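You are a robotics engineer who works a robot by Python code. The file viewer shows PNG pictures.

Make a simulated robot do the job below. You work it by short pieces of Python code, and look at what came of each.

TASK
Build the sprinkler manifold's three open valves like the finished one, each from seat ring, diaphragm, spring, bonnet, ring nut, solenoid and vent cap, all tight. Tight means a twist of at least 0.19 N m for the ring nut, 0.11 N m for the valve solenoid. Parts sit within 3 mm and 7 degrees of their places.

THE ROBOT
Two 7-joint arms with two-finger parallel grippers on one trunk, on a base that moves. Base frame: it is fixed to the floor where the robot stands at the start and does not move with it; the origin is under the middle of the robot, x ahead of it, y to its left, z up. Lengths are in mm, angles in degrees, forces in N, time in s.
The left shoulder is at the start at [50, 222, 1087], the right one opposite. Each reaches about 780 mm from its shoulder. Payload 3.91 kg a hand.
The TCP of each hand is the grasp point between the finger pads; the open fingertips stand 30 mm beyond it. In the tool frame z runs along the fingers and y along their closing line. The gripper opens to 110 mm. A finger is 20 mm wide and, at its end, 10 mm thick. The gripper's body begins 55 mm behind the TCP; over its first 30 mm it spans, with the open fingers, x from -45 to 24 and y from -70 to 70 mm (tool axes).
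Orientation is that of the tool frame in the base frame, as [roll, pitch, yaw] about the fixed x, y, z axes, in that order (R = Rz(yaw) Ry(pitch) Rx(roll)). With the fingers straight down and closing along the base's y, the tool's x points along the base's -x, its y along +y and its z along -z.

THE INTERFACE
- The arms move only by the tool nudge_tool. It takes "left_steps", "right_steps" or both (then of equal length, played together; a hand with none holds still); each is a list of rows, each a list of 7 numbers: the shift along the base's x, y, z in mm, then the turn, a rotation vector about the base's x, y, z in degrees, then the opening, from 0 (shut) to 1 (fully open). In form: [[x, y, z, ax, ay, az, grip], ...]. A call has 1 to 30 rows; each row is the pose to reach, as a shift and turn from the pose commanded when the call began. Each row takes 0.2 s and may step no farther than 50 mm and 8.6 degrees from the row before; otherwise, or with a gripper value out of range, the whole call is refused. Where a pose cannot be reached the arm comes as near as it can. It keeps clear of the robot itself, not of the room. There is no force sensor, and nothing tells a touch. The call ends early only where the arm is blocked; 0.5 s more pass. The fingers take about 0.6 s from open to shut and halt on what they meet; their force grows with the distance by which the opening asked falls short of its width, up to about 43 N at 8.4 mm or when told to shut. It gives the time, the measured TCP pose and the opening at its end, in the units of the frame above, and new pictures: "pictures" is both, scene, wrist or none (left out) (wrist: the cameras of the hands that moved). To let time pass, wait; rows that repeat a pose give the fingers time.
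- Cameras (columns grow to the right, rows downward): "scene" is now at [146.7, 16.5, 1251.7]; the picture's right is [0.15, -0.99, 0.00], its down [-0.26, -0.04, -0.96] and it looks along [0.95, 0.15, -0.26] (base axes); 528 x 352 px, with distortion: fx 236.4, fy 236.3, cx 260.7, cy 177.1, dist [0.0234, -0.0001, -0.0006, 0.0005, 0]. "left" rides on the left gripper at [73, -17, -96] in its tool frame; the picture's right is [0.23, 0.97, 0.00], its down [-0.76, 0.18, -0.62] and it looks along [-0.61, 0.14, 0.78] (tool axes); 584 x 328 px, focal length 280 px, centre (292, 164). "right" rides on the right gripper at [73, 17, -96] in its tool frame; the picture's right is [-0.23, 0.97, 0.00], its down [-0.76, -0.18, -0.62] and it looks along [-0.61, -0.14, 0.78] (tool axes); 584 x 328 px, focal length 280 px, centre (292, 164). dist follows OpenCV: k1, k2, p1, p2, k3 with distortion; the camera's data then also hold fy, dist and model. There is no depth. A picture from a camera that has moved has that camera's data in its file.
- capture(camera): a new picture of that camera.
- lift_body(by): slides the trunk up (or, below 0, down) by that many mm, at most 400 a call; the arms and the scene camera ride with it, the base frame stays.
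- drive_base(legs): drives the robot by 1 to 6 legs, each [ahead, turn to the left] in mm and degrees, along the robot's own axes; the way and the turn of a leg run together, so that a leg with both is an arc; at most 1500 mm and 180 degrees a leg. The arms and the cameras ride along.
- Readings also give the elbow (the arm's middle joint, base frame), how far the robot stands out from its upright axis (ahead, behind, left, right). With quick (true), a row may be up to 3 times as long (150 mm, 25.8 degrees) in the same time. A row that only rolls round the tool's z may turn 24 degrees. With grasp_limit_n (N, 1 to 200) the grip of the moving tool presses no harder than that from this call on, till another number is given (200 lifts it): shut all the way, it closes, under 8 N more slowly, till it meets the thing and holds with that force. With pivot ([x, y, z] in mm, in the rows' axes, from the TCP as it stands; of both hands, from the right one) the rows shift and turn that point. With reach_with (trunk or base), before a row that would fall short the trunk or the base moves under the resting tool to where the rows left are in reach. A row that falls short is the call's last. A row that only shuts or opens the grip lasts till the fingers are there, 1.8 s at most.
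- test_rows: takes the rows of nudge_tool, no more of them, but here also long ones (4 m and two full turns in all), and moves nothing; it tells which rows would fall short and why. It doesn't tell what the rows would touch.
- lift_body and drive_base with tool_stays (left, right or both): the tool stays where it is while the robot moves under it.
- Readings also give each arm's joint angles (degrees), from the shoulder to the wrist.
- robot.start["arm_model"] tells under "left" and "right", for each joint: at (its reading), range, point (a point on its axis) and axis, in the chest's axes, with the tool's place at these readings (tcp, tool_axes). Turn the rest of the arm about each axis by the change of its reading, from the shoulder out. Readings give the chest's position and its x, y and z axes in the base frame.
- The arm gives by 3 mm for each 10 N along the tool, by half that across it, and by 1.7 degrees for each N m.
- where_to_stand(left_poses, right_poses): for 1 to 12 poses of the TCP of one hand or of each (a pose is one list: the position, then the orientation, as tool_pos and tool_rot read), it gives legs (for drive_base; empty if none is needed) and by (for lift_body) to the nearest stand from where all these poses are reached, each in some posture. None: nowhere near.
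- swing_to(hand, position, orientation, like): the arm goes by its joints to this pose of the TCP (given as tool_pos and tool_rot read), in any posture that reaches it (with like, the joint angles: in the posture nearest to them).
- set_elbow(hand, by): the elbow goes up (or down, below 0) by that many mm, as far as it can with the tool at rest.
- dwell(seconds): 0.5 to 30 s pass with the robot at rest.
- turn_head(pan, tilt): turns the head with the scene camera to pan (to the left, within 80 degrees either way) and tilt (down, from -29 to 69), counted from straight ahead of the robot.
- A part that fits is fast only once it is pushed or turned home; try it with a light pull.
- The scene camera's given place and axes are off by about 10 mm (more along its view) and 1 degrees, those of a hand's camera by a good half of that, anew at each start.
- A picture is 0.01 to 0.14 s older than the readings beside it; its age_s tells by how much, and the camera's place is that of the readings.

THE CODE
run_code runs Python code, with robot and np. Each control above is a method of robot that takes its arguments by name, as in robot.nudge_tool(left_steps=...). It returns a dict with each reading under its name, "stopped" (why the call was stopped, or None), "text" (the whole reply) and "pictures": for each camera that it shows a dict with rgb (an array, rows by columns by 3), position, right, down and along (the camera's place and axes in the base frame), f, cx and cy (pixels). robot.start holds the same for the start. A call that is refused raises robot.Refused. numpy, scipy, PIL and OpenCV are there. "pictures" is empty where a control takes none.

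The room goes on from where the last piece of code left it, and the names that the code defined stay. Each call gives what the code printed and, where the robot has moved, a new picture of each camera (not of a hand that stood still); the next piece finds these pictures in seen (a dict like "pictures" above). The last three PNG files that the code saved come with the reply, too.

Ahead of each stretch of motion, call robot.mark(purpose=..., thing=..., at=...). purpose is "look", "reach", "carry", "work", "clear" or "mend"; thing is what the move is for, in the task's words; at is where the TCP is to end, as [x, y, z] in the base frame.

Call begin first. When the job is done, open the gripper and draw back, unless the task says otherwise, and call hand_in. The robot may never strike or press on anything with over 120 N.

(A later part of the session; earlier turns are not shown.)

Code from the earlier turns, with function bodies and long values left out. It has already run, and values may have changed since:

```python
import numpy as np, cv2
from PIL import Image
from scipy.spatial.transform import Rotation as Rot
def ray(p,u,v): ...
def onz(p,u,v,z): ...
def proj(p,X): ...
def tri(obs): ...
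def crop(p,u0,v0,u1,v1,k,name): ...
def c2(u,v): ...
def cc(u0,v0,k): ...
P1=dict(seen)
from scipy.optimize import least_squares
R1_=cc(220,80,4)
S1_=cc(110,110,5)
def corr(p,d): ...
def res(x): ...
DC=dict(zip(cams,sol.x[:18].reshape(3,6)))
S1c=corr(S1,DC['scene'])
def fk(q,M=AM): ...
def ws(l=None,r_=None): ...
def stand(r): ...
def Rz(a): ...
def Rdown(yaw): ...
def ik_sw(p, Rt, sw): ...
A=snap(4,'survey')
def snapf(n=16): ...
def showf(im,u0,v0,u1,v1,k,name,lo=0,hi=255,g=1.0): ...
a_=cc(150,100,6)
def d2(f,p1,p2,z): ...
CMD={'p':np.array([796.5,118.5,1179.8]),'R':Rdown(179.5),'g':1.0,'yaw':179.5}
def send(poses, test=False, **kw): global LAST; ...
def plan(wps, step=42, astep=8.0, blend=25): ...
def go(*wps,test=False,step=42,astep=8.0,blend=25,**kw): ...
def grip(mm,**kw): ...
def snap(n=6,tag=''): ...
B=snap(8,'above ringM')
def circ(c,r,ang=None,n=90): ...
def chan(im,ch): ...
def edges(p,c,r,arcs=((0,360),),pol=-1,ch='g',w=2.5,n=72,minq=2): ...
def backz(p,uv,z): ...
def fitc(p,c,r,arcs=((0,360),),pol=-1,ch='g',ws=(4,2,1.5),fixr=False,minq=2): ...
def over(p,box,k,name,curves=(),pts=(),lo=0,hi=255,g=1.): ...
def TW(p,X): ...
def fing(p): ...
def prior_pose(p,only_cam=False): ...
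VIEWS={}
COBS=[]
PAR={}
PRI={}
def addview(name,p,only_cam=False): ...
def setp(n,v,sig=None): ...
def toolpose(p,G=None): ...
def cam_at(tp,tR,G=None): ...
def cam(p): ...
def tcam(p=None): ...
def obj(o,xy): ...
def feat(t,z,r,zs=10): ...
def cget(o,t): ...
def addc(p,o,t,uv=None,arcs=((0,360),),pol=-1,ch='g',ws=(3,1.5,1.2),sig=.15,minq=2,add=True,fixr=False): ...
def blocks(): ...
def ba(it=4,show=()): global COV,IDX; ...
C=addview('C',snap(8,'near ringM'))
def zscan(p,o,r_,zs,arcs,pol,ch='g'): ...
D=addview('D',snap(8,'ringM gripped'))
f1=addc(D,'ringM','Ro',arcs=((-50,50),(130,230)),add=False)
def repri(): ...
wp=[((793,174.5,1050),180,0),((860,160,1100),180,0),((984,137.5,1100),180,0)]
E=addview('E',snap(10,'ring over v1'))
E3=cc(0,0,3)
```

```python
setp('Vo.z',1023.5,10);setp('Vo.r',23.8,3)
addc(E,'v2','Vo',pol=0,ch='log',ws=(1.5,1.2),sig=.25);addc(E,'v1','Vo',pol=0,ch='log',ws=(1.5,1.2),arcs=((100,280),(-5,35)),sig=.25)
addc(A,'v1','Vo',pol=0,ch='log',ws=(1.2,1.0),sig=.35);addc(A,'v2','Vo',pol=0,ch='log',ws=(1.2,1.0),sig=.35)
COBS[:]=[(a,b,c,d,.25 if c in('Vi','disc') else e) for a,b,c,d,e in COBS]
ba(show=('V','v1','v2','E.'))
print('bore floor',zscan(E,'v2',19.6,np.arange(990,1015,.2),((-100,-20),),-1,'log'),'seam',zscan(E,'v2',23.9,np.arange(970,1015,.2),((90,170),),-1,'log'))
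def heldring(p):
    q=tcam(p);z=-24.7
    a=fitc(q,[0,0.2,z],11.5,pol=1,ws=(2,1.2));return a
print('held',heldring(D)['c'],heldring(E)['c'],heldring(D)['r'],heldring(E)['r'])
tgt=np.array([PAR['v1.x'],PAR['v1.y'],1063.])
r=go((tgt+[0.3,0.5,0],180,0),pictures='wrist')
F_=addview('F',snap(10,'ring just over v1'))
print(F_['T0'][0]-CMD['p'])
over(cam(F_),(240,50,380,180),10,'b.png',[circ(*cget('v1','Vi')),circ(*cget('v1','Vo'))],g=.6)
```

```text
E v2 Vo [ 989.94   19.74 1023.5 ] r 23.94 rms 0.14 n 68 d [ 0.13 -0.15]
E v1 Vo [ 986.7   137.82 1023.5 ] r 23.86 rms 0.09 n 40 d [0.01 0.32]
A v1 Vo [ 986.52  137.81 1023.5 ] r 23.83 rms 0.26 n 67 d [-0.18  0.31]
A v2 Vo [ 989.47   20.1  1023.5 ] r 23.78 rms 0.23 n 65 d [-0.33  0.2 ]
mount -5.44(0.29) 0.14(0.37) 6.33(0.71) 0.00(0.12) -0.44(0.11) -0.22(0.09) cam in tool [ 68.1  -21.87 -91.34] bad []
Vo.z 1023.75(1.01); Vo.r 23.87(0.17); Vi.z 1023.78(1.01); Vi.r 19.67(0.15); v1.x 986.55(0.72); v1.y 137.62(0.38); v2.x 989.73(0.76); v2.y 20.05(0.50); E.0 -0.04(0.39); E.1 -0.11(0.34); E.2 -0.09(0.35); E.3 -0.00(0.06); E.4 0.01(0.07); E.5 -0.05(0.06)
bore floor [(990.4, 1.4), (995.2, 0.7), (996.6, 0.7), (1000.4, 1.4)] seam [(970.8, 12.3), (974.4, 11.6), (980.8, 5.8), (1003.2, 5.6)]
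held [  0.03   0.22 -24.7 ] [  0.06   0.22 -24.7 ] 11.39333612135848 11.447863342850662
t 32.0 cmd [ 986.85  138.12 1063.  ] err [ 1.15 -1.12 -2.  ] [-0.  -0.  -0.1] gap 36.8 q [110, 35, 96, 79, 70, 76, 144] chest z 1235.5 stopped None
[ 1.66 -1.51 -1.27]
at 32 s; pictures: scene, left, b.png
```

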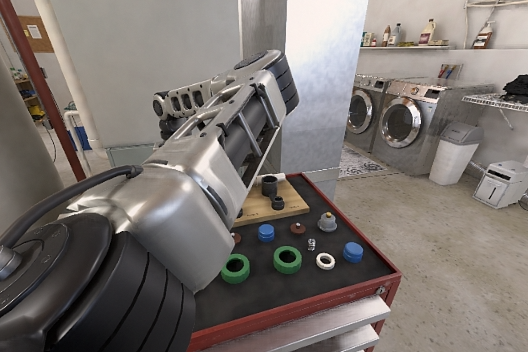

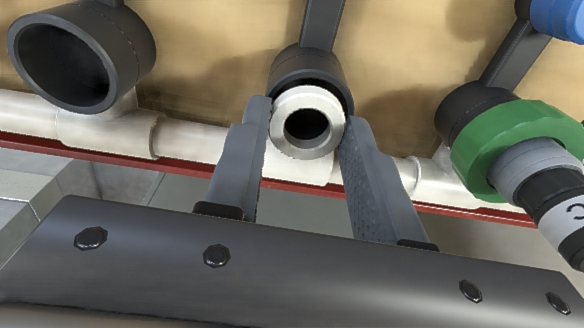

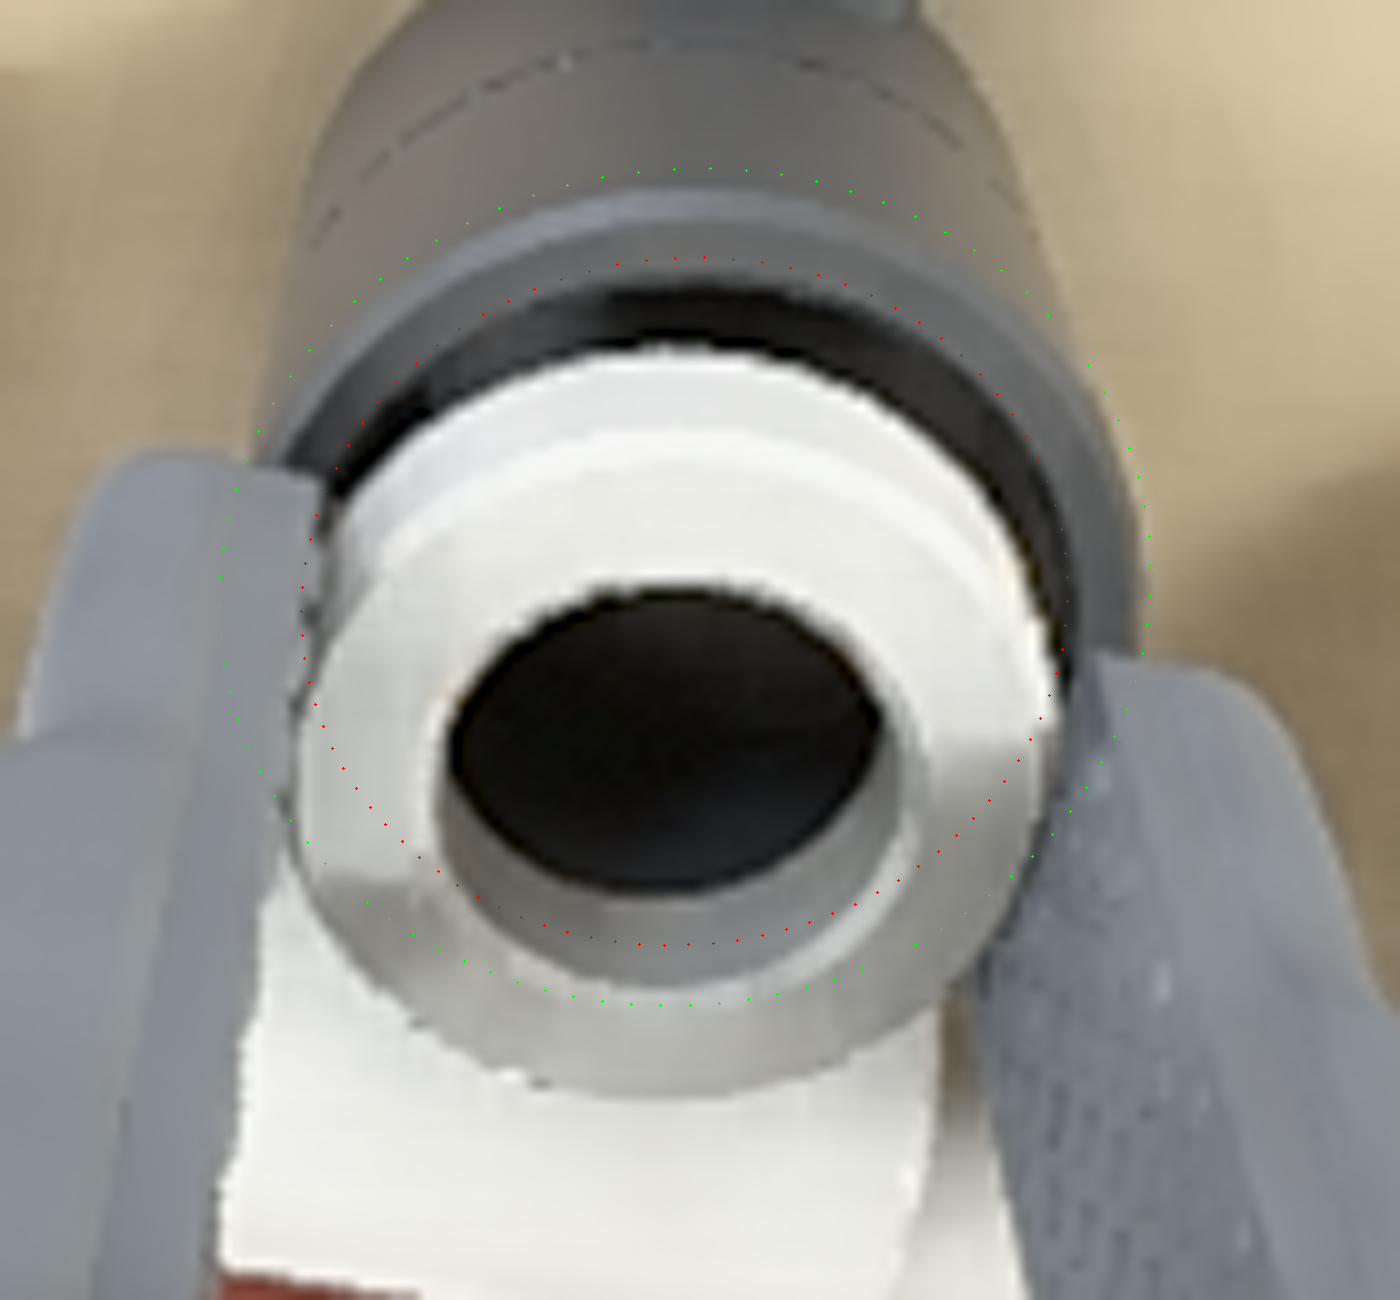

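```python
addc(F_,'v2','Vi',pol=1,ch='log',ws=(4,1.5),sig=.25);addc(F_,'v2','Vo',pol=0,ch='log',ws=(3,1.5,1.2),sig=.25,add=False)
addc(F_,'v1','Vi',pol=1,ch='log',ws=(3,1.2),arcs=((130,245),),sig=.25,fixr=True)
ba(show=('V','v1','v2','F.'))
addc(F_,'v2','Vo',pol=0,ch='log',ws=(1.5,1.2),sig=.25);addc(F_,'v1','Vo',pol=0,ch='log',ws=(1.3,1.2),arcs=((95,240),),sig=.25,fixr=True)
ba(show=('V','v1','v2','F.'))
tp,tR=toolpose(F_);print('tool',tp,tp-CMD['p'],'valve - tool',cget('v1','Vi')[0]-tp,Rot.from_matrix(tR@CMD['R'].T).as_rotvec(degrees=True))
over(cam(F_),(240,50,380,180),10,'b.png',[circ(*cget('v1','Vi')),circ(*cget('v1','Vo')),circ(tp+[0,.2,-32.7],19)],g=.6)
```

```text
F v2 Vi [ 990.48   21.02 1023.78] r 19.10 rms 0.10 n 72 d [0.75 0.97]
F v2 Vo [ 990.49   21.04 1023.75] r 23.62 rms 0.13 n 68 d [0.76 0.99]
F v1 Vi [ 987.2   137.83 1023.78] r 19.67 rms 0.23 n 19 d [0.66 0.2 ]
mount -5.24(0.26) 0.13(0.36) 6.32(0.71) 0.01(0.12) -0.54(0.10) -0.26(0.08) cam in tool [ 68.16 -21.67 -91.35] bad []
Vo.z 1023.07(0.91); Vo.r 23.96(0.16); Vi.z 1023.09(0.90); Vi.r 19.63(0.12); v1.x 987.12(0.57); v1.y 137.78(0.31); v2.x 990.59(0.60); v2.y 19.80(0.43); F.0 -0.28(0.29); F.1 -0.18(0.27); F.2 0.34(0.30); F.3 -0.04(0.07); F.4 -0.00(0.07); F.5 -0.11(0.06)
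F v2 Vo [ 990.66   19.83 1023.07] r 23.90 rms 0.13 n 68 d [0.07 0.03]
F v1 Vo [ 987.68  137.65 1023.07] r 23.96 rms 0.10 n 25 d [ 0.56 -0.13]
mount -5.35(0.26) 0.18(0.36) 6.32(0.71) 0.03(0.11) -0.49(0.10) -0.24(0.08) cam in tool [ 68.1  -21.77 -91.37] bad [(('F', 'v1', 'Vi'), 46)]
Vo.z 1022.85(0.89); Vo.r 23.87(0.14); Vi.z 1022.79(0.89); Vi.r 19.72(0.12); v1.x 987.35(0.57); v1.y 137.81(0.30); v2.x 990.69(0.60); v2.y 19.75(0.43); F.0 -0.44(0.29); F.1 -0.12(0.27); F.2 0.40(0.29); F.3 -0.03(0.06); F.4 0.01(0.07); F.5 -0.06(0.05)
tool [ 988.07  136.49 1062.13] [ 1.22 -1.63 -0.87] valve - tool [ -0.72   1.32 -39.35] [-0.03  0.02 -0.22]
at 32 s; pictures: b.png
```

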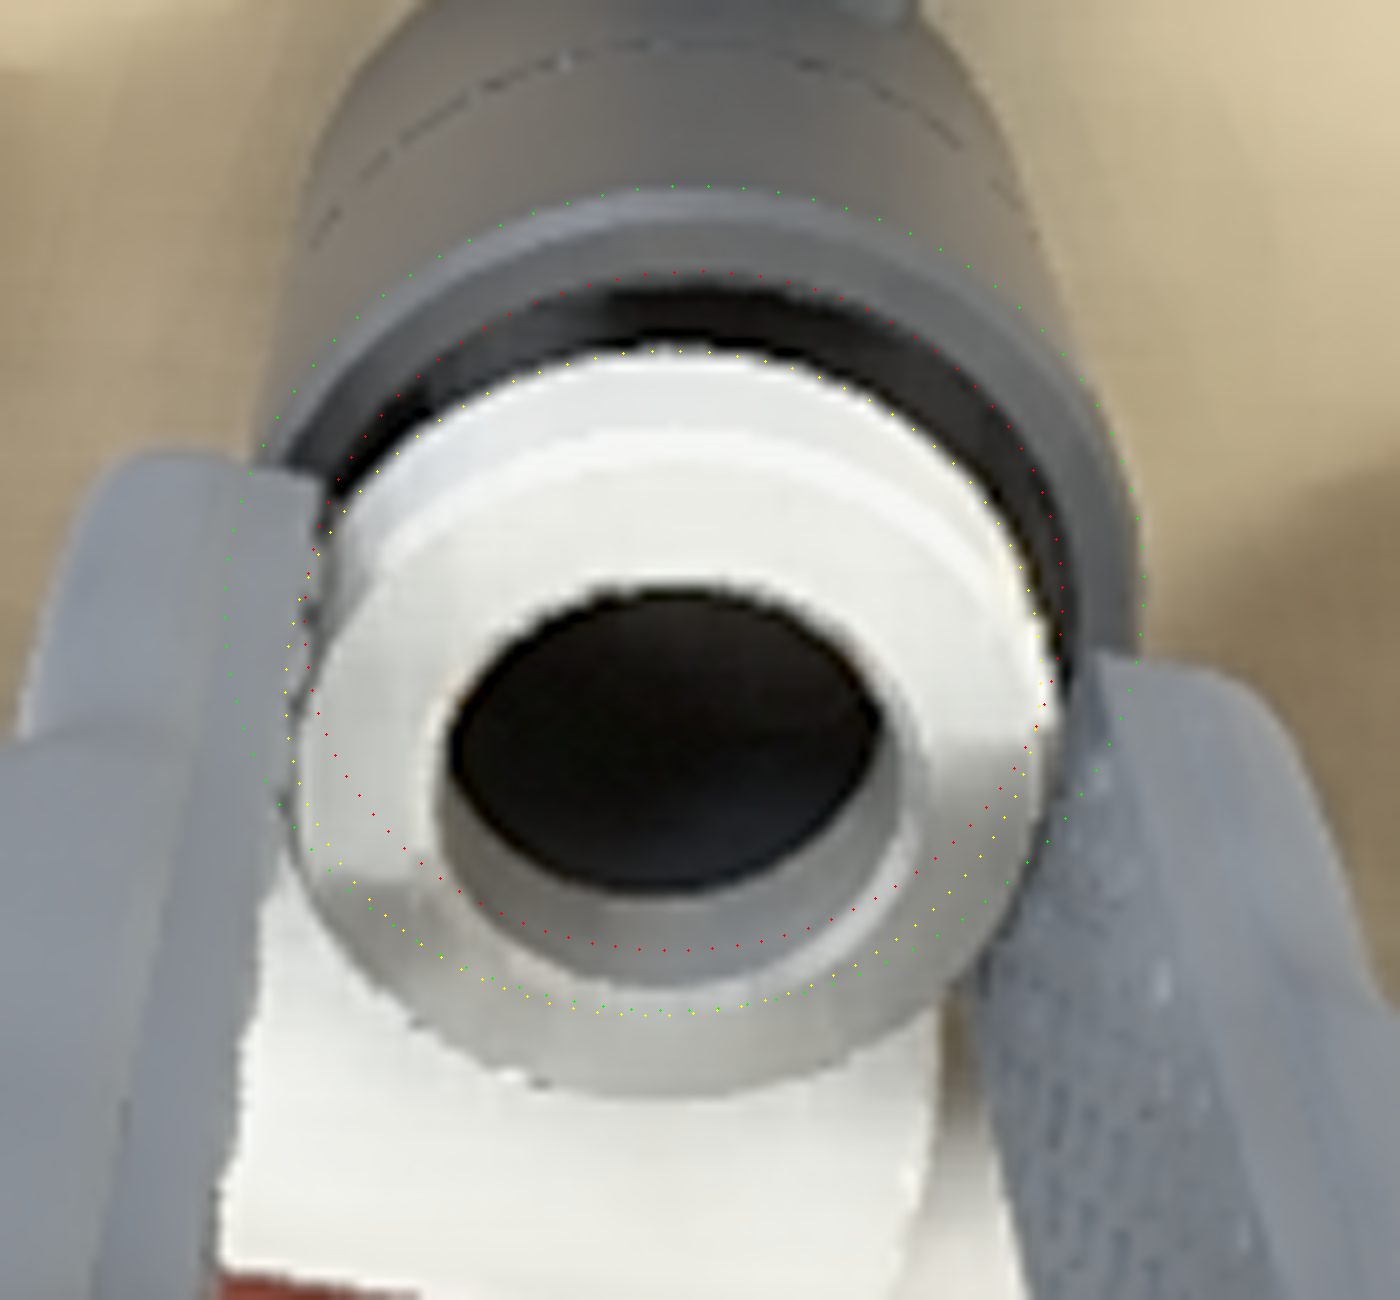

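```python
def see_valve(name,vs,near,arcs=((130,245),),arcs_o=((95,240),),n=8,doba=True):
    p=addview(name,snap(n,name));repri()
    for v in vs: addc(p,v,'Vi',pol=1,ch='log',ws=(4,1.5),sig=.25)
    if near: addc(p,near,'Vi',pol=1,ch='log',ws=(3,1.2),arcs=arcs,sig=.4,fixr=True)
    locate(p)
    for v in vs: addc(p,v,'Vo',pol=0,ch='log',ws=(1.5,1.2),sig=.25)
    if near: addc(p,near,'Vo',pol=0,ch='log',ws=(1.3,1.2),arcs=arcs_o,sig=.2,fixr=True)
    locate(p);return p
def locate(p,it=3,pr=True):
    ks=[f"{p['name']}.{i}" for i in range(6)];B_=[b for b in blocks() if b[2][0]==p['name']]
    def f(x):
        G=dict(PAR);G.update(zip(ks,x));return np.concatenate([b[0](G) for b in B_]+[[xi/PRI[k][1] for k,xi in zip(ks,x)]])
    so=least_squares(f,[PAR[k] for k in ks],diff_step=None,x_scale=1);PAR.update(zip(ks,so.x))
    tp,tR=toolpose(p)
    if pr: print(' located',tp,'minus cmd',tp-p['cp'],'rot',Rot.from_matrix(tR@p['cR'].T).as_rotvec(degrees=True),'view corr',so.x[:3])
    return tp
r=go(((986.7,138.5,1058.5),180,0),pictures='wrist')
G_=see_valve('G',['v2'],None)
addc(G_,'v1','Vo',pol=0,ch='log',ws=(1.5,1.2),arcs=((100,235),),sig=.2,fixr=True);tp=locate(G_)
print('valve - tool',cget('v1','Vi')[0]-tp)
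over(cam(G_),(240,50,380,180),10,'b.png',[circ(*cget('v1','Vi')),circ(*cget('v1','Vo'))],g=.6)
```

```text
t 32.8 cmd [ 986.7  138.5 1058.5] err [ 0.8 -2.  -0.2] [-0.  -0.  -0.1] gap 36.8 q [110, 35, 97, 80, 70, 76, 144] chest z 1235.5 stopped None
G v2 Vi [ 992.08   18.96 1022.79] r 19.46 rms 0.10 n 72 d [ 1.4  -0.79]
 located [ 986.5   137.52 1058.15] minus cmd [-0.2  -0.98 -0.35] rot [ 0.    0.03 -0.17] view corr [-1.22  0.7  -0.16]
G v2 Vo [ 990.55   19.93 1022.85] r 24.05 rms 0.09 n 59 d [-0.13  0.18]
 located [ 986.81  137.06 1057.76] minus cmd [ 0.11 -1.44 -0.74] rot [ 0.03  0.03 -0.16] view corr [-0.91  0.24 -0.56]
G v1 Vo [ 987.28  138.28 1022.85] r 23.87 rms 0.13 n 24 d [-0.07  0.47]
 located [ 987.    136.78 1057.32] minus cmd [ 0.3  -1.72 -1.18] rot [-0.   -0.01 -0.16] view corr [-0.72 -0.04 -1.  ]
valve - tool [  0.34   1.03 -34.53]
at 33 s; pictures: scene, left, b.png
```

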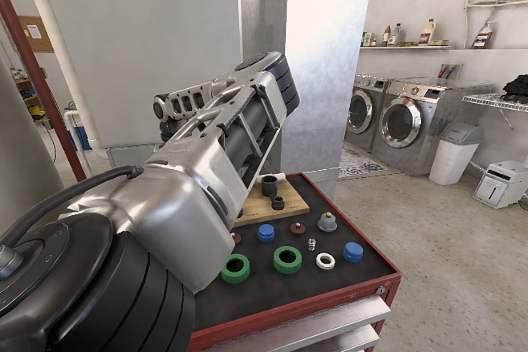

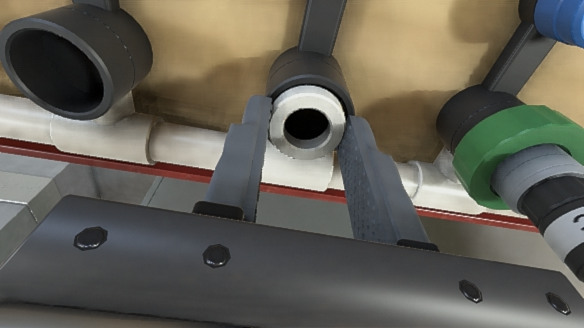

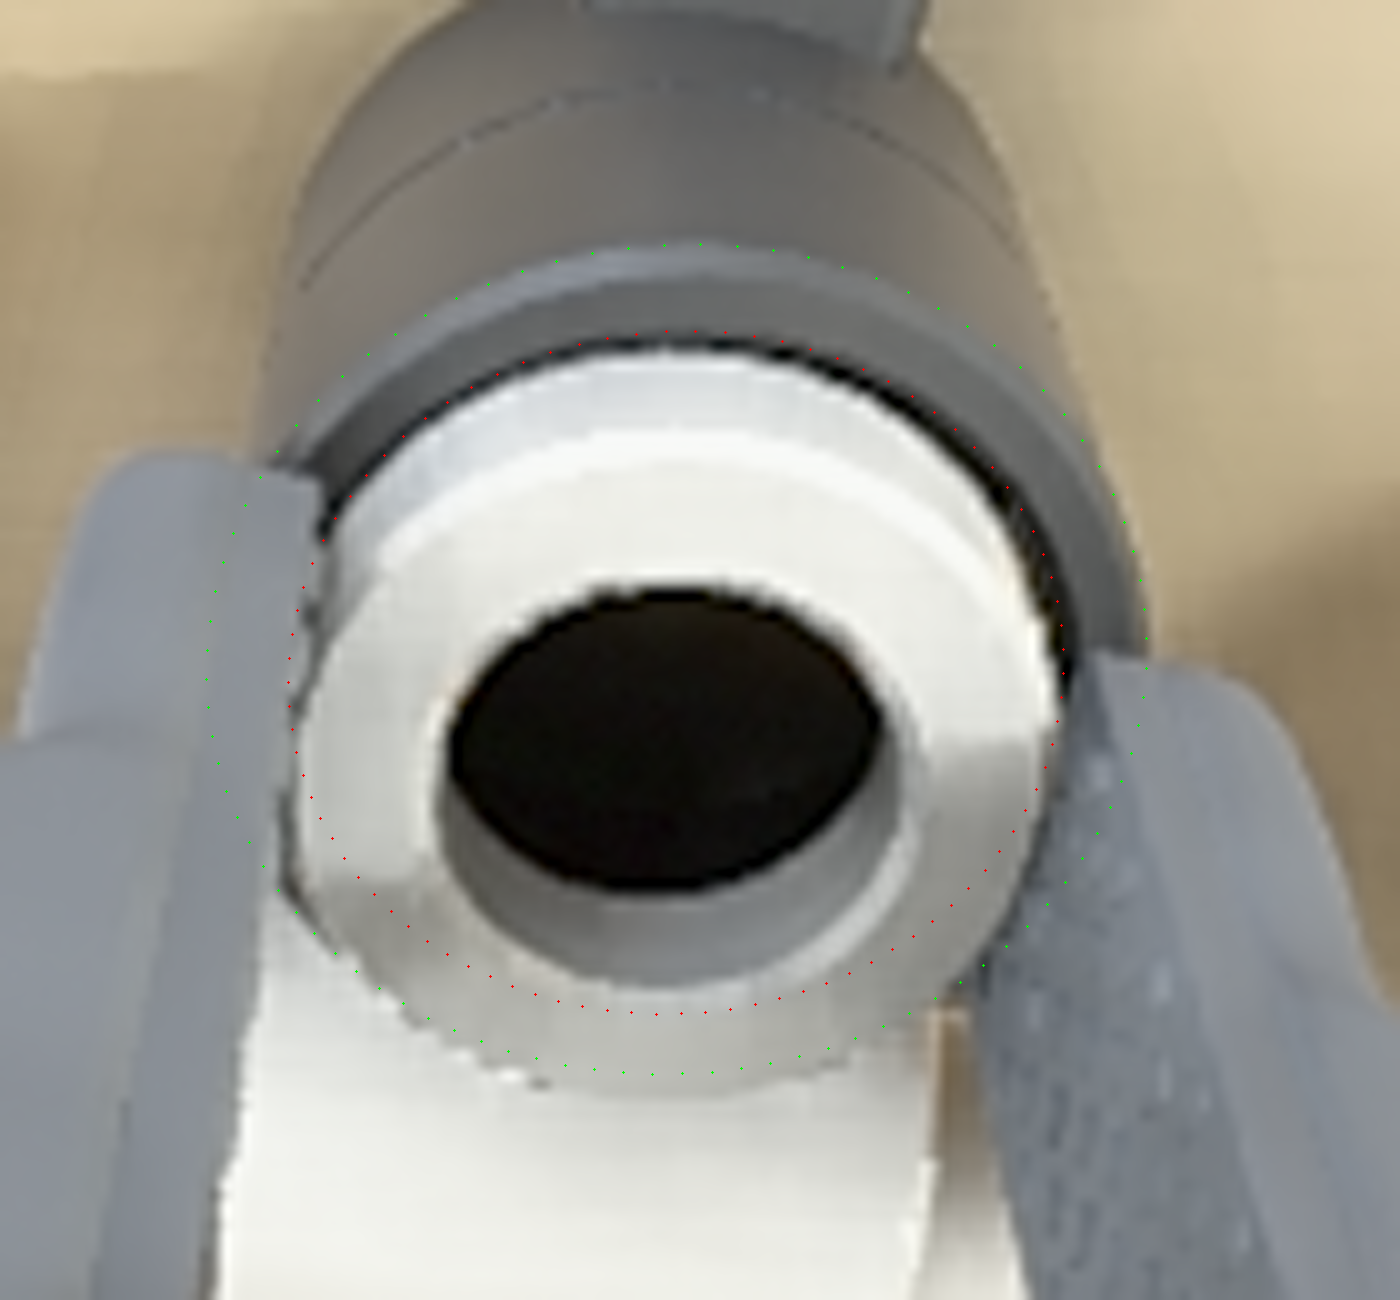

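```python
r=go(((986.9,139.3,1055.0),180,0),pictures='wrist')
H_=addview('H',snap(6,'ring in mouth'))
print(heldring(H_)['c'],heldring(H_)['r'])
over(cam(H_),(240,50,380,180),8,'a.png',g=.6)
if np.linalg.norm(heldring(H_)['c'][:2]-[0.05,.22])<.5:
    r=grip(46,pictures='wrist')
    I_=snap(6,'released');over(I_,(240,50,380,180),8,'b.png',g=.6)
```

```text
t 33.3 cmd [ 986.9  139.3 1055. ] err [ 0.5 -1.3  0.4] [-0.  -0.1 -0.2] gap 36.8 q [110, 35, 97, 80, 70, 76, 144] chest z 1235.6 stopped None
[  0.13   0.22 -24.7 ] 11.343375184335708
t 33.9 cmd [ 986.9  139.3 1055. ] err [ 0.3 -0.1  1.4] [-0.1 -0.1 -0.2] gap 45.8 q [110, 35, 97, 80, 71, 75, 144] chest z 1235.5 stopped None
at 34 s; pictures: scene, left, a.png, b.png
```

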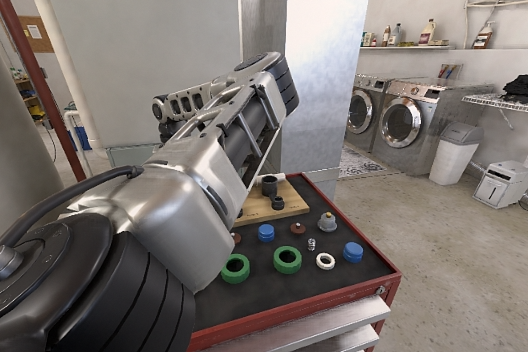

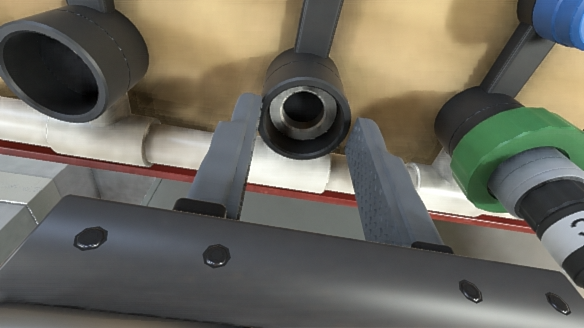

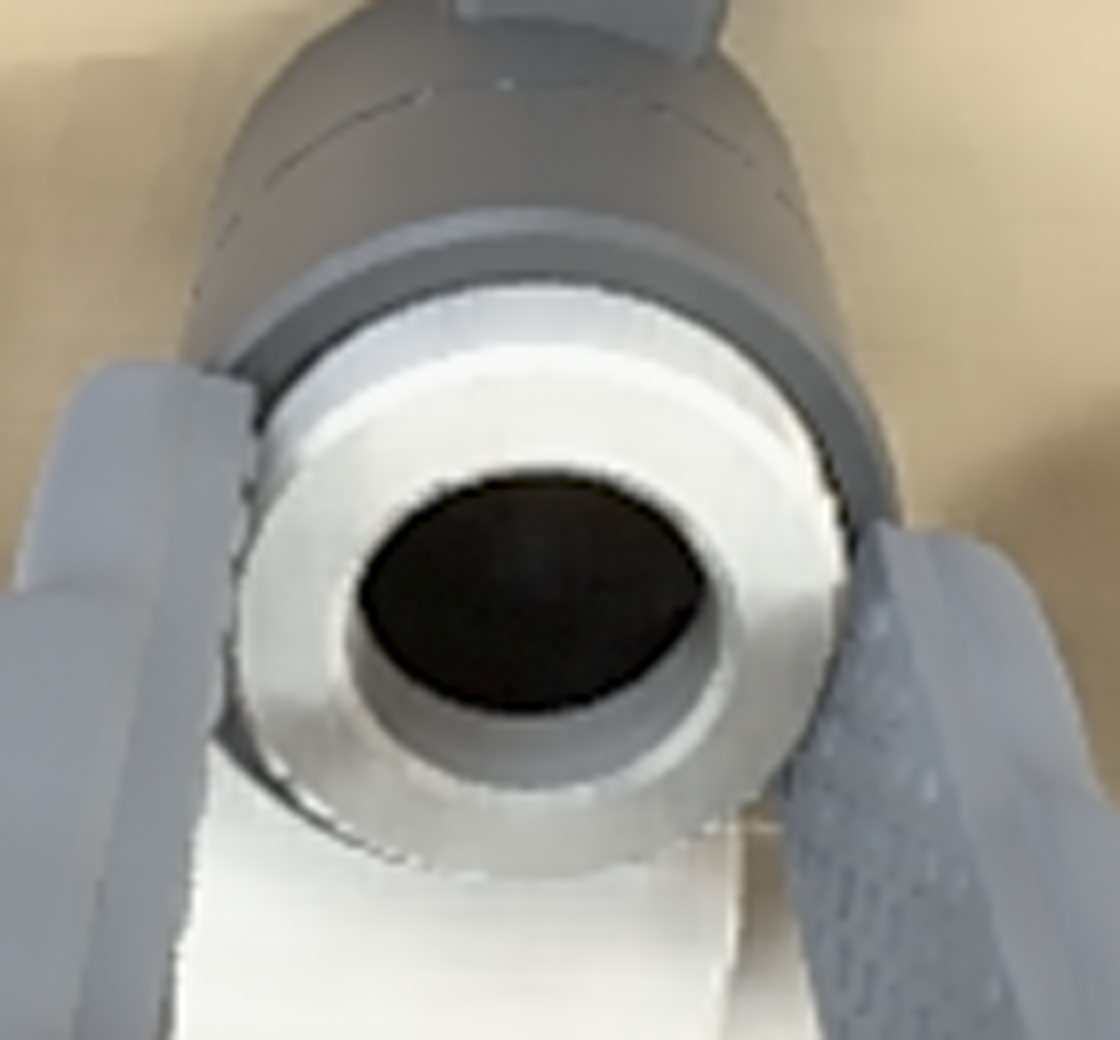

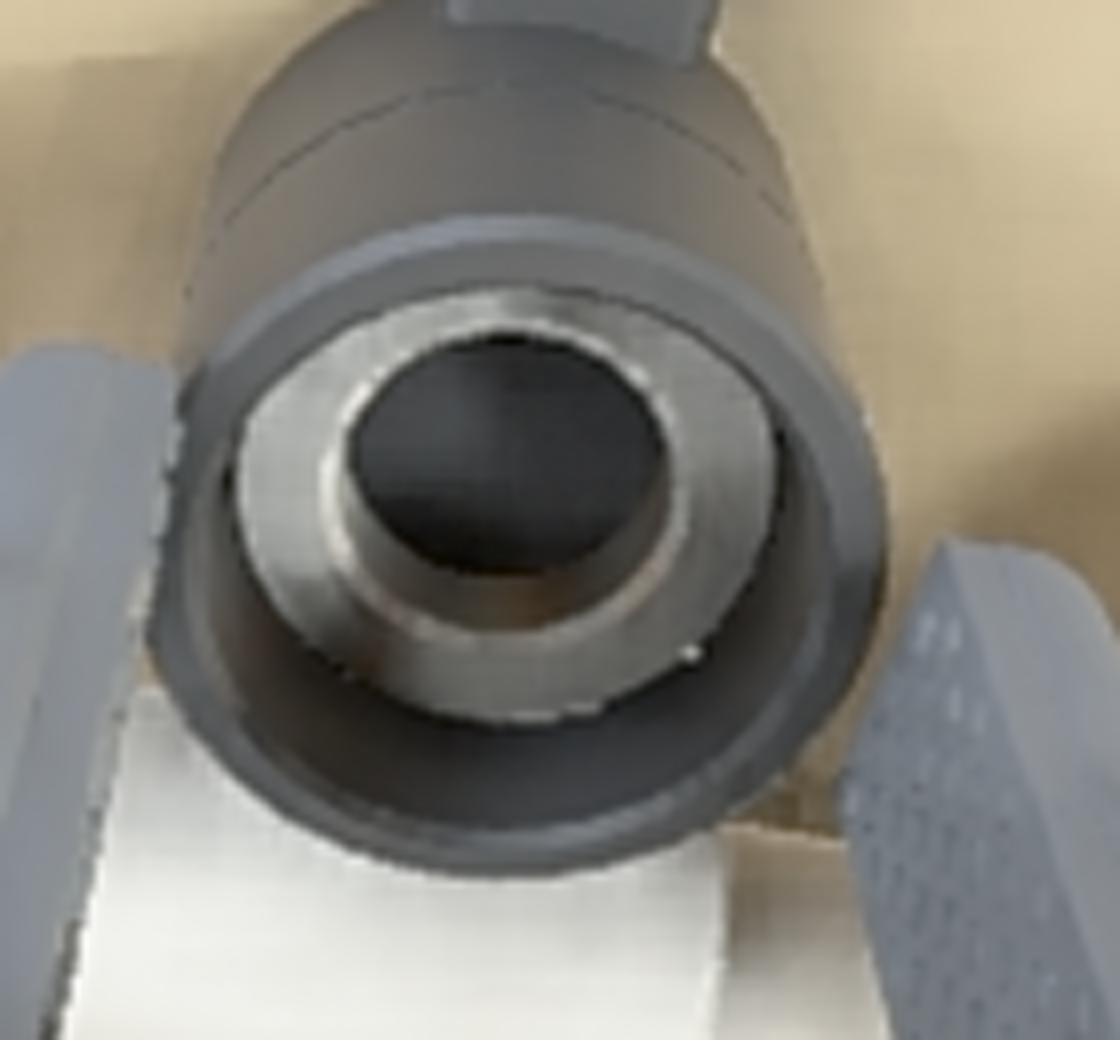

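```python
I_=addview('I',I_);repri()
addc(I_,'v1','Vo',pol=0,ch='log',ws=(2.5,1.3),sig=.2);addc(I_,'v2','Vi',pol=1,ch='log',ws=(3,1.5),sig=.25);locate(I_)
addc(I_,'v2','Vo',pol=0,ch='log',ws=(1.5,1.2),sig=.25)
ba(show=('V','v1','v2','I.'))
locate(I_)
def fit3(p,c,r,tilt=False,**kw):
    # circle of known radius: free centre (and tilt)
    q=cam(p) if 'T0' in p else p
    f=fitc(q,c,r,**kw);e=f['e']
    d=np.array(q['along'])+np.outer((e[:,0]-q['cx'])/q['f'],q['right'])+np.outer((e[:,1]-q['cy'])/q['f'],q['down'])
    def res(x):
        n=np.array([np.tan(np.radians(x[3])),np.tan(np.radians(x[4])),1]) if tilt else np.array([0,0,1.])
        X=q['position']+d*(((x[:3]-q['position'])@n)/(d@n))[:,None]
        return np.linalg.norm(X-x[:3],axis=1)-r
    so=least_squares(res,np.r_[f['c'],[0,0] if tilt else []],loss='cauchy',f_scale=.2)
    return so.x,float(np.sqrt(np.mean(so.fun**2)))
c=cget('v1','Vi')[0]
print(zscan(I_,'v1',11.45,np.arange(995,1020,.1),((-30,60),),1,'log'),zscan(I_,'v1',11.45,np.arange(995,1020,.1),((160,240),),1,'log'),zscan(I_,'v1',18.9,np.arange(995,1020,.1),((-30,60),),-1,'log'))
print(fit3(I_,[c[0],c[1],1010.5],11.45,tilt=True,pol=1,ws=(2.5,1.5)))
```

```text
I v1 Vo [ 988.49  138.86 1022.85] r 23.90 rms 0.17 n 67 d [1.15 1.04]
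I v2 Vi [ 991.9    20.37 1022.79] r 19.39 rms 0.09 n 71 d [1.21 0.61]
 located [ 986.06  138.72 1055.59] minus cmd [-0.84 -0.58  0.59] rot [-0.13 -0.15 -0.26] view corr [-0.99 -0.93 -0.32]
I v2 Vo [ 990.64   19.73 1022.85] r 23.96 rms 0.14 n 59 d [-0.05 -0.02]
mount -5.55(0.23) 0.06(0.34) 6.30(0.71) -0.03(0.10) -0.41(0.09) -0.25(0.08) cam in tool [ 68.16 -21.99 -91.31] bad [(('F', 'v1', 'Vi'), 67)]
Vo.z 1022.88(0.86); Vo.r 23.90(0.12); Vi.z 1022.90(0.86); Vi.r 19.53(0.11); v1.x 987.80(0.54); v1.y 138.09(0.29); v2.x 991.23(0.57); v2.y 19.92(0.41); I.0 -0.62(0.28); I.1 -0.75(0.26); I.2 -0.10(0.28); I.3 0.02(0.06); I.4 0.01(0.07); I.5 0.01(0.05)
 located [ 986.42  138.88 1055.82] minus cmd [-0.48 -0.42  0.82] rot [-0.09 -0.11 -0.22] view corr [-0.63 -0.77 -0.09]
[(1002.7, 36.4), (1010.3, 38.6)] [(1011.3, 82.1)] [(999.9, 7.3), (1010.6, 33.0)]
(array([ 988.12,  138.16, 1010.01,    0.12,   -0.17]), 0.07778595240104337)
at 34 s; pictures: none, as the robot has not moved
```

```python
COBS[:]=[c_ for c_ in COBS if c_[:3]!=('F','v1','Vi')]
sp=tri([(corr(P1['right'],DC['right']),*R1_(337,485)),(S1c,*S1_(1072,385))])[0];print('sprR',sp)
MAT=958.
OB={'ringL':[695,354,19,967],'ringR':[720,-141,19,967],'nutL':[735,261,30,982],'nutM':[747,49,30,982],'nutR':[740,-62,30,982],
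'capL':[821,245,20,984],'capM':[830,-41,20,984],'capR':[720,-206,20,984],'bonL':[806,352,24,1002],'bonM':[728,149,24,1002],'bonR':[828,-203,24,1002],
'diaL':[828,108,19,984],'diaM':[835,40,19,984],'diaR':[828,-122,19,984],'sprL':[849,173,9,986],'sprM':[785,114,9,986],'sprR':[sp[0]-5.5,sp[1]+1.5,9,986],
'sol1':[922,382,17,1003],'sol2':[972,383,17,1003],'sol3':[1022,384,17,1003],'v0':[984.4,256.3,18,1102],'v0n':[984.4,256.3,31,1040],'n0':[912,254,20,1028],
'v1':[987.8,138.1,24,1024],'v2':[991.2,19.9,24,1024],'v3':[994.7,-98.3,24,1024],'n1':[915,136,18,1004],'n2':[918,18,18,1004],'n3':[922,-100,18,1004]}
def boxpts(x,y,z,n=(3,3,3)): return np.array(np.meshgrid(np.linspace(*x,n[0]),np.linspace(*y,n[1]),np.linspace(*z,n[2]))).reshape(3,-1).T
def gpts(gap):
    L=[boxpts((-45,24),(-70,70),(-55,-56),(8,15,1)),boxpts((24,95),(-45,10),(-72,-73),(8,6,1))]
    for sg in (-1,1):
        L+=[boxpts((-10,10),(sg*gap/2,sg*(gap/2+10)),(30,30),(5,3,1)),boxpts((-10,10),(sg*gap/2,sg*(gap/2+17)),(8,8),(5,3,1))]
    return np.vstack(L)
def clearance(wps,skip=(),held=None,gap=None,**kw):
    ps,_=plan(wps,8,3,kw.get('blend',25));best={}
    for p,R,g in ps:
        X=gpts(gap if gap is not None else g*110)
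        if held: X=np.vstack([X,circ([0,0,held[1]],held[0],n=16)])
        X=p+X@R.T
        for n,(x,y,r_,zt) in OB.items():
            if n in skip: continue
            d=np.hypot(np.maximum(np.hypot(X[:,0]-x,X[:,1]-y)-r_,0),np.maximum(X[:,2]-zt,0)).min();best[n]=min(best.get(n,1e9),d)
    out=sorted((round(float(v),1),k) for k,v in best.items())[:4];print('clearance',out);return out[0][0]
def safe_go(wps,skip=(),held=None,gap=None,minc=6,**kw):
    assert clearance(wps,skip,held,gap,**kw)>=minc,'too close'
    t=go(*wps,test=True,**{k:v for k,v in kw.items() if k in('step','astep','blend')})
    assert t.startswith('every row'),t
    return go(*wps,pictures='wrist',**kw)
def up(dz,gap=None): return (CMD['p']+[0,0,dz],CMD['yaw'],CMD['g']*110 if gap is None else gap)
robot.mark(purpose='reach',thing='seat ring',at=[695,354,992])
r=safe_go([up(35),((760,306,1080),190,50),((695,354,1060),195,50),((695,354,1012),195,50)],skip=('v1','ringL'))
J_=addview('J',snap(8,'above ringL'));repri()
showf(J_['f32'],0,0,584,328,2,'a.png')
```

```text
sprR [ 788.16 -134.43  964.35]
clearance [(27.5, 'n0'), (31.7, 'v0'), (34.5, 'v0n'), (35.3, 'nutL')]
t 37.0 cmd [ 695.  354. 1012.] err [-1.9 -0.4 -0.8] [-0.2   0.36  0.1 ] gap 49.7 q [131, 57, 73, 133, 87, 62, 78] chest z 1237.8 stopped None
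at 37 s; pictures: scene, left, a.png
```

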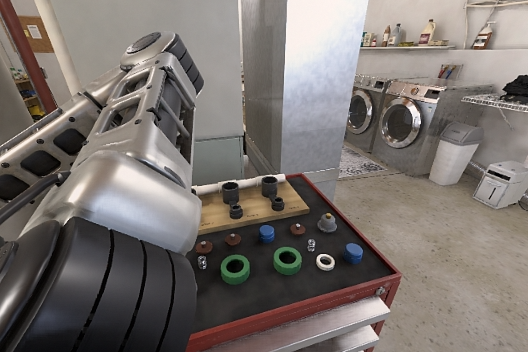

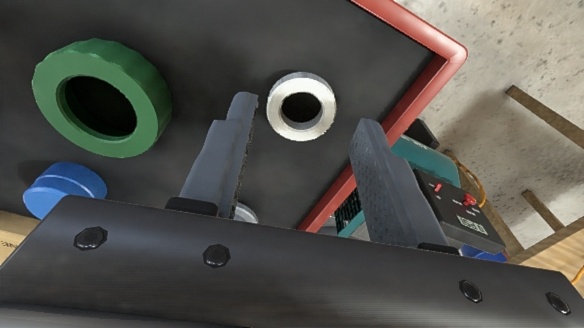

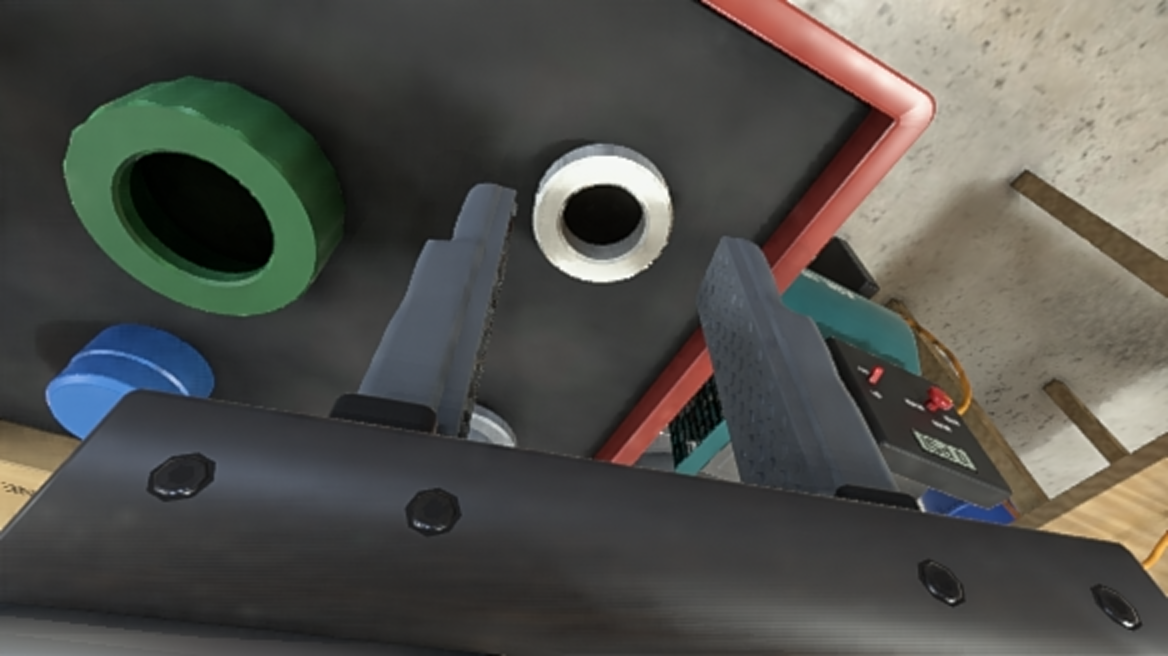

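```python
addc(J_,'ringL','Ri',(301.5,108.5),pol=1);addc(J_,'ringL','Ro',ws=(1.5,1.2),sig=.22)
setp('Nti.z',980,10);setp('Nti.r',17.5,3);setp('Nti.b',0,.25)
addc(J_,'nutL','Nti',(96,107),pol=1,ch='green',ws=(5,2,1.2),sig=.3)
addc(C,'nutL','Nti',pol=1,ch='green',ws=(6,2,1.2),sig=.3)
addc(D,'nutL','Nti',pol=1,ch='green',ws=(6,2,1.2),sig=.3)
addc(B,'nutL','Nti',pol=1,ch='green',ws=(6,2,1.2),sig=.3)
ba(show=('N','ringL','nutL','R','J.'))
tp=locate(J_);print(cget('ringL','Ri')[0]-tp)
a1=over(cam(J_),(20,30,180,170),5,None,[circ(*cget('nutL','Nti'))]);a2=over(cam(C),(424,0,584,140),5,None,[circ(*cget('nutL','Nti'))])
Image.fromarray(np.hstack([a1,a2])).save('a.png')
```

```text
J ringL Ri [694.44 352.65 967.8 ] r 11.24 rms 0.10 n 66 d [1.55 0.6 ]
J ringL Ro [693.24 352.13 967.72] r 19.11 rms 0.33 n 28 d [0.35 0.08]
J nutL Nti [736.35 261.22 980.  ] r 18.08 rms 0.21 n 47 d [1.93 0.46]
C nutL Nti [737.62 258.02 980.  ] r 15.88 rms 0.23 n 53 d [ 3.21 -2.74]
D nutL Nti [738.06 257.42 980.  ] r 15.54 rms 0.20 n 34 d [ 3.65 -3.34]
B nutL Nti [737.65 258.84 980.  ] r 16.48 rms 0.21 n 50 d [ 3.24 -1.92]
mount -5.82(0.22) 0.02(0.33) 6.31(0.71) -0.07(0.10) -0.28(0.08) -0.24(0.07) cam in tool [ 68.12 -22.27 -91.29] bad [(('E', 'v1', 'Vi'), 38), (('J', 'ringL', 'Ri'), 36), (('J', 'ringL', 'Ro'), 210), (('J', 'nutL', 'Nti'), 789), (('D', 'nutL', 'Nti'), 39)]
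Ro.z 968.13(0.99); Ro.r 18.78(0.15); Ri.z 968.33(0.99); Ri.r 11.35(0.11); Nto.z 984.00(10.00); Nto.r 28.00(3.00); J.0 0.27(0.46); J.1 0.27(0.49); J.2 -0.28(0.40); J.3 0.04(0.07); J.4 0.02(0.07); J.5 0.01(0.07); ringL.x 694.24(0.58); ringL.y 352.69(0.60); Nti.z 977.15(0.88); Nti.r 16.25(0.13); nutL.x 737.89(0.45); nutL.y 260.65(0.45)
 located [ 694.15  354.41 1010.5 ] minus cmd [-0.85  0.41 -1.5 ] rot [0.11 0.6  0.18] view corr [ 0.76  0.14 -0.52]
[  0.08  -1.71 -42.17]
at 37 s; pictures: a.png
```

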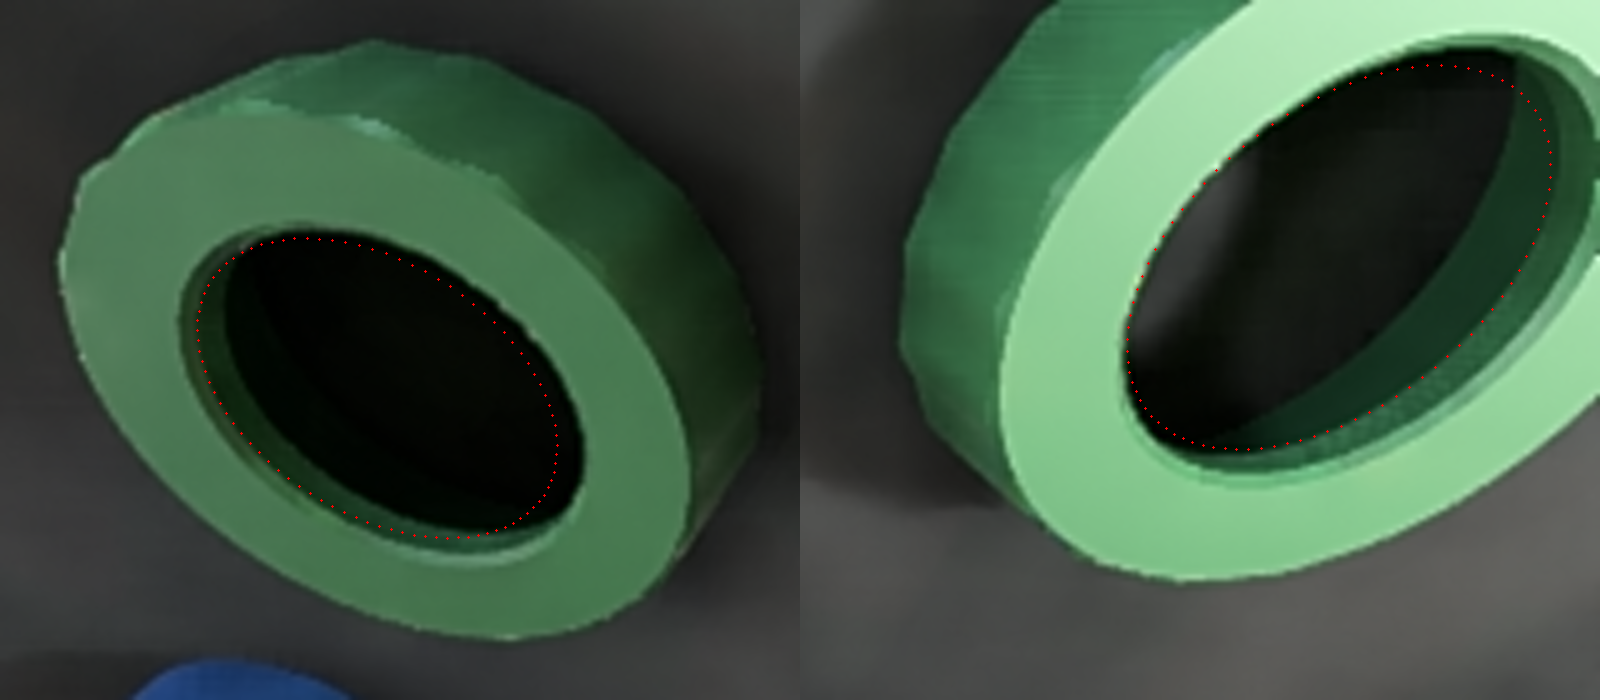

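```python
COBS[:]=[c_ for c_ in COBS if c_[2]!='Nti' and c_[:3]!=('J','ringL','Ro')]
for i in range(6): PAR[f'J.{i}']=0
ba(show=('ringL','R'))
PAR.update({'Nti.z':980.,'Nti.r':18.2,'nutL.x':736.4,'nutL.y':261.3})
addc(J_,'ringL','Ro',ws=(1.5,1.2),sig=.22)
for p in (J_,B,C,D): addc(p,'nutL','Nti',pol=1,ch='g',ws=(3,1.5,1.2),sig=.3)
ba(show=('N','ringL','nutL','R','J.'))
tp=locate(J_);print(cget('ringL','Ri')[0]-tp,fit3(J_,cget('ringL','Ri')[0],PAR['Ri.r'],pol=1,ws=(1.5,1.2)))
a1=over(cam(J_),(20,30,180,170),5,None,[circ(*cget('nutL','Nti'))]);a2=over(cam(C),(424,0,584,140),5,None,[circ(*cget('nutL','Nti'))])
Image.fromarray(np.hstack([a1,a2])).save('a.png')
```

```text
mount -5.59(0.23) 0.08(0.33) 6.29(0.71) -0.03(0.10) -0.38(0.09) -0.25(0.08) cam in tool [ 68.14 -22.03 -91.34] bad [(('E', 'v1', 'Vi'), 33)]
Ro.z 967.37(1.13); Ro.r 18.81(0.18); Ri.z 967.45(1.13); Ri.r 11.44(0.13); ringL.x 694.84(0.75); ringL.y 352.89(0.64)
J ringL Ro [694.94 352.83 967.37] r 18.82 rms 0.15 n 67 d [ 0.11 -0.06]
J nutL Nti [736.68 261.08 980.  ] r 18.26 rms 0.25 n 59 d [ 0.28 -0.22]
B nutL Nti [737.44 260.09 980.  ] r 17.83 rms 0.13 n 50 d [ 1.04 -1.21]
C nutL Nti [737.6  259.86 980.  ] r 17.72 rms 0.08 n 67 d [ 1.2  -1.44]
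D nutL Nti [737.8  259.59 980.  ] r 17.72 rms 0.06 n 40 d [ 1.4  -1.71]
mount -5.92(0.21) 0.24(0.33) 6.23(0.71) 0.01(0.09) -0.23(0.08) -0.24(0.07) cam in tool [ 67.98 -22.33 -91.48] bad [(('E', 'v1', 'Vi'), 38), (('J', 'nutL', 'Nti'), 34)]
Ro.z 966.70(0.98); Ro.r 18.91(0.15); Ri.z 966.77(0.97); Ri.r 11.53(0.11); Nto.z 984.00(10.00); Nto.r 28.00(3.00); J.0 0.30(0.43); J.1 -0.01(0.48); J.2 0.35(0.35); J.3 0.08(0.07); J.4 0.03(0.07); J.5 0.01(0.07); ringL.x 695.33(0.53); ringL.y 353.05(0.59); Nti.z 979.08(0.85); Nti.r 17.96(0.12); nutL.x 737.34(0.44); nutL.y 260.93(0.41)
 located [ 693.7   354.22 1011.39] minus cmd [-1.3   0.22 -0.61] rot [-0.06  0.39  0.11] view corr [ 0.31 -0.05  0.37]
[  1.63  -1.16 -44.63] (array([696.23, 353.68, 964.68]), 0.10020270335096111)
at 37 s; pictures: a.png
```

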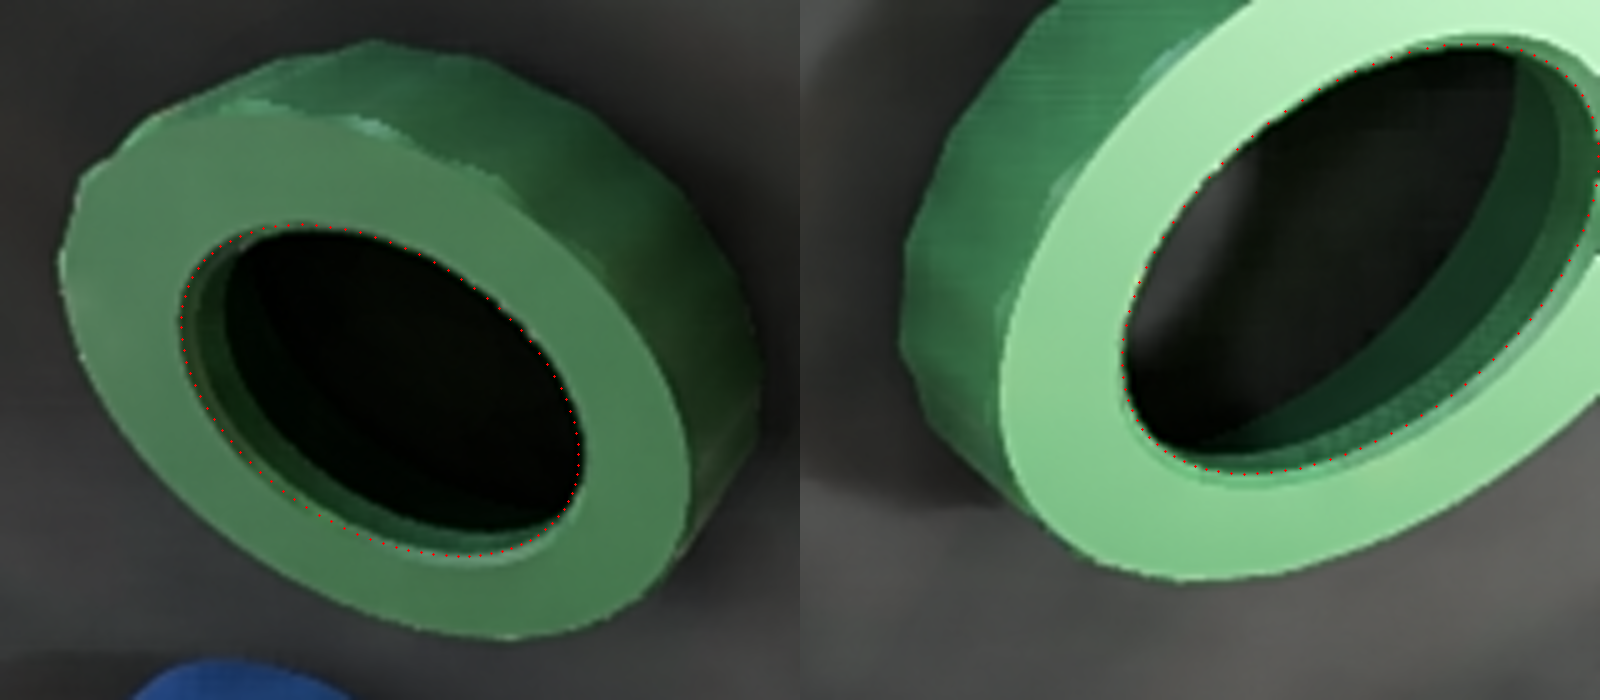

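```python
COBS[:]=[(a,b,c,d,.6 if c=='Nti' else (.35 if (a,b,c)==('E','v1','Vi') else e)) for a,b,c,d,e in COBS]
def down_grip(p,gap,force,g_end=0,step=25):
    ps,yw=plan([(p,CMD['yaw'],gap)],step)
    ps+=[(ps[-1][0],ps[-1][1],ps[-1][2]),(ps[-1][0],ps[-1][1],g_end/110)]
    return send(ps,grasp_limit_n=force,pictures='wrist')
r=down_grip(np.array([695.8,353.0,992.0]),45,15)
K_=snap(8,'ringL gripped')
h=heldring(K_);print(h['c'],h['r'],h['rms'],'ref',heldring(D)['c'],heldring(D)['r'])
q=tcam(K_);f=fitc(q,h['c'],18.9,arcs=((-50,50),(130,230)));print(f['c'],f['r'],fitc(tcam(D),h['c'],18.9,arcs=((-50,50),(130,230)))['r'])
Image.fromarray(np.hstack([over(D,(250,70,370,175),7,None),over(K_,(250,70,370,175),7,None)])).save('a.png')
```

```text
t 38.7 cmd [695.8 353.  992. ] err [0.5 1.5 1.9] [-0.3   0.33  0.  ] gap 35.9 q [132, 59, 76, 132, 90, 59, 77] chest z 1237.8 stopped None
[ -0.83  -0.   -24.7 ] 11.301784262519083 0.07780012023957406 ref [  0.05   0.19 -24.7 ] 11.403294873956177
[ -0.81   0.12 -24.7 ] 18.831439509684092 18.913307349727123
at 39 s; pictures: scene, left, a.png
```

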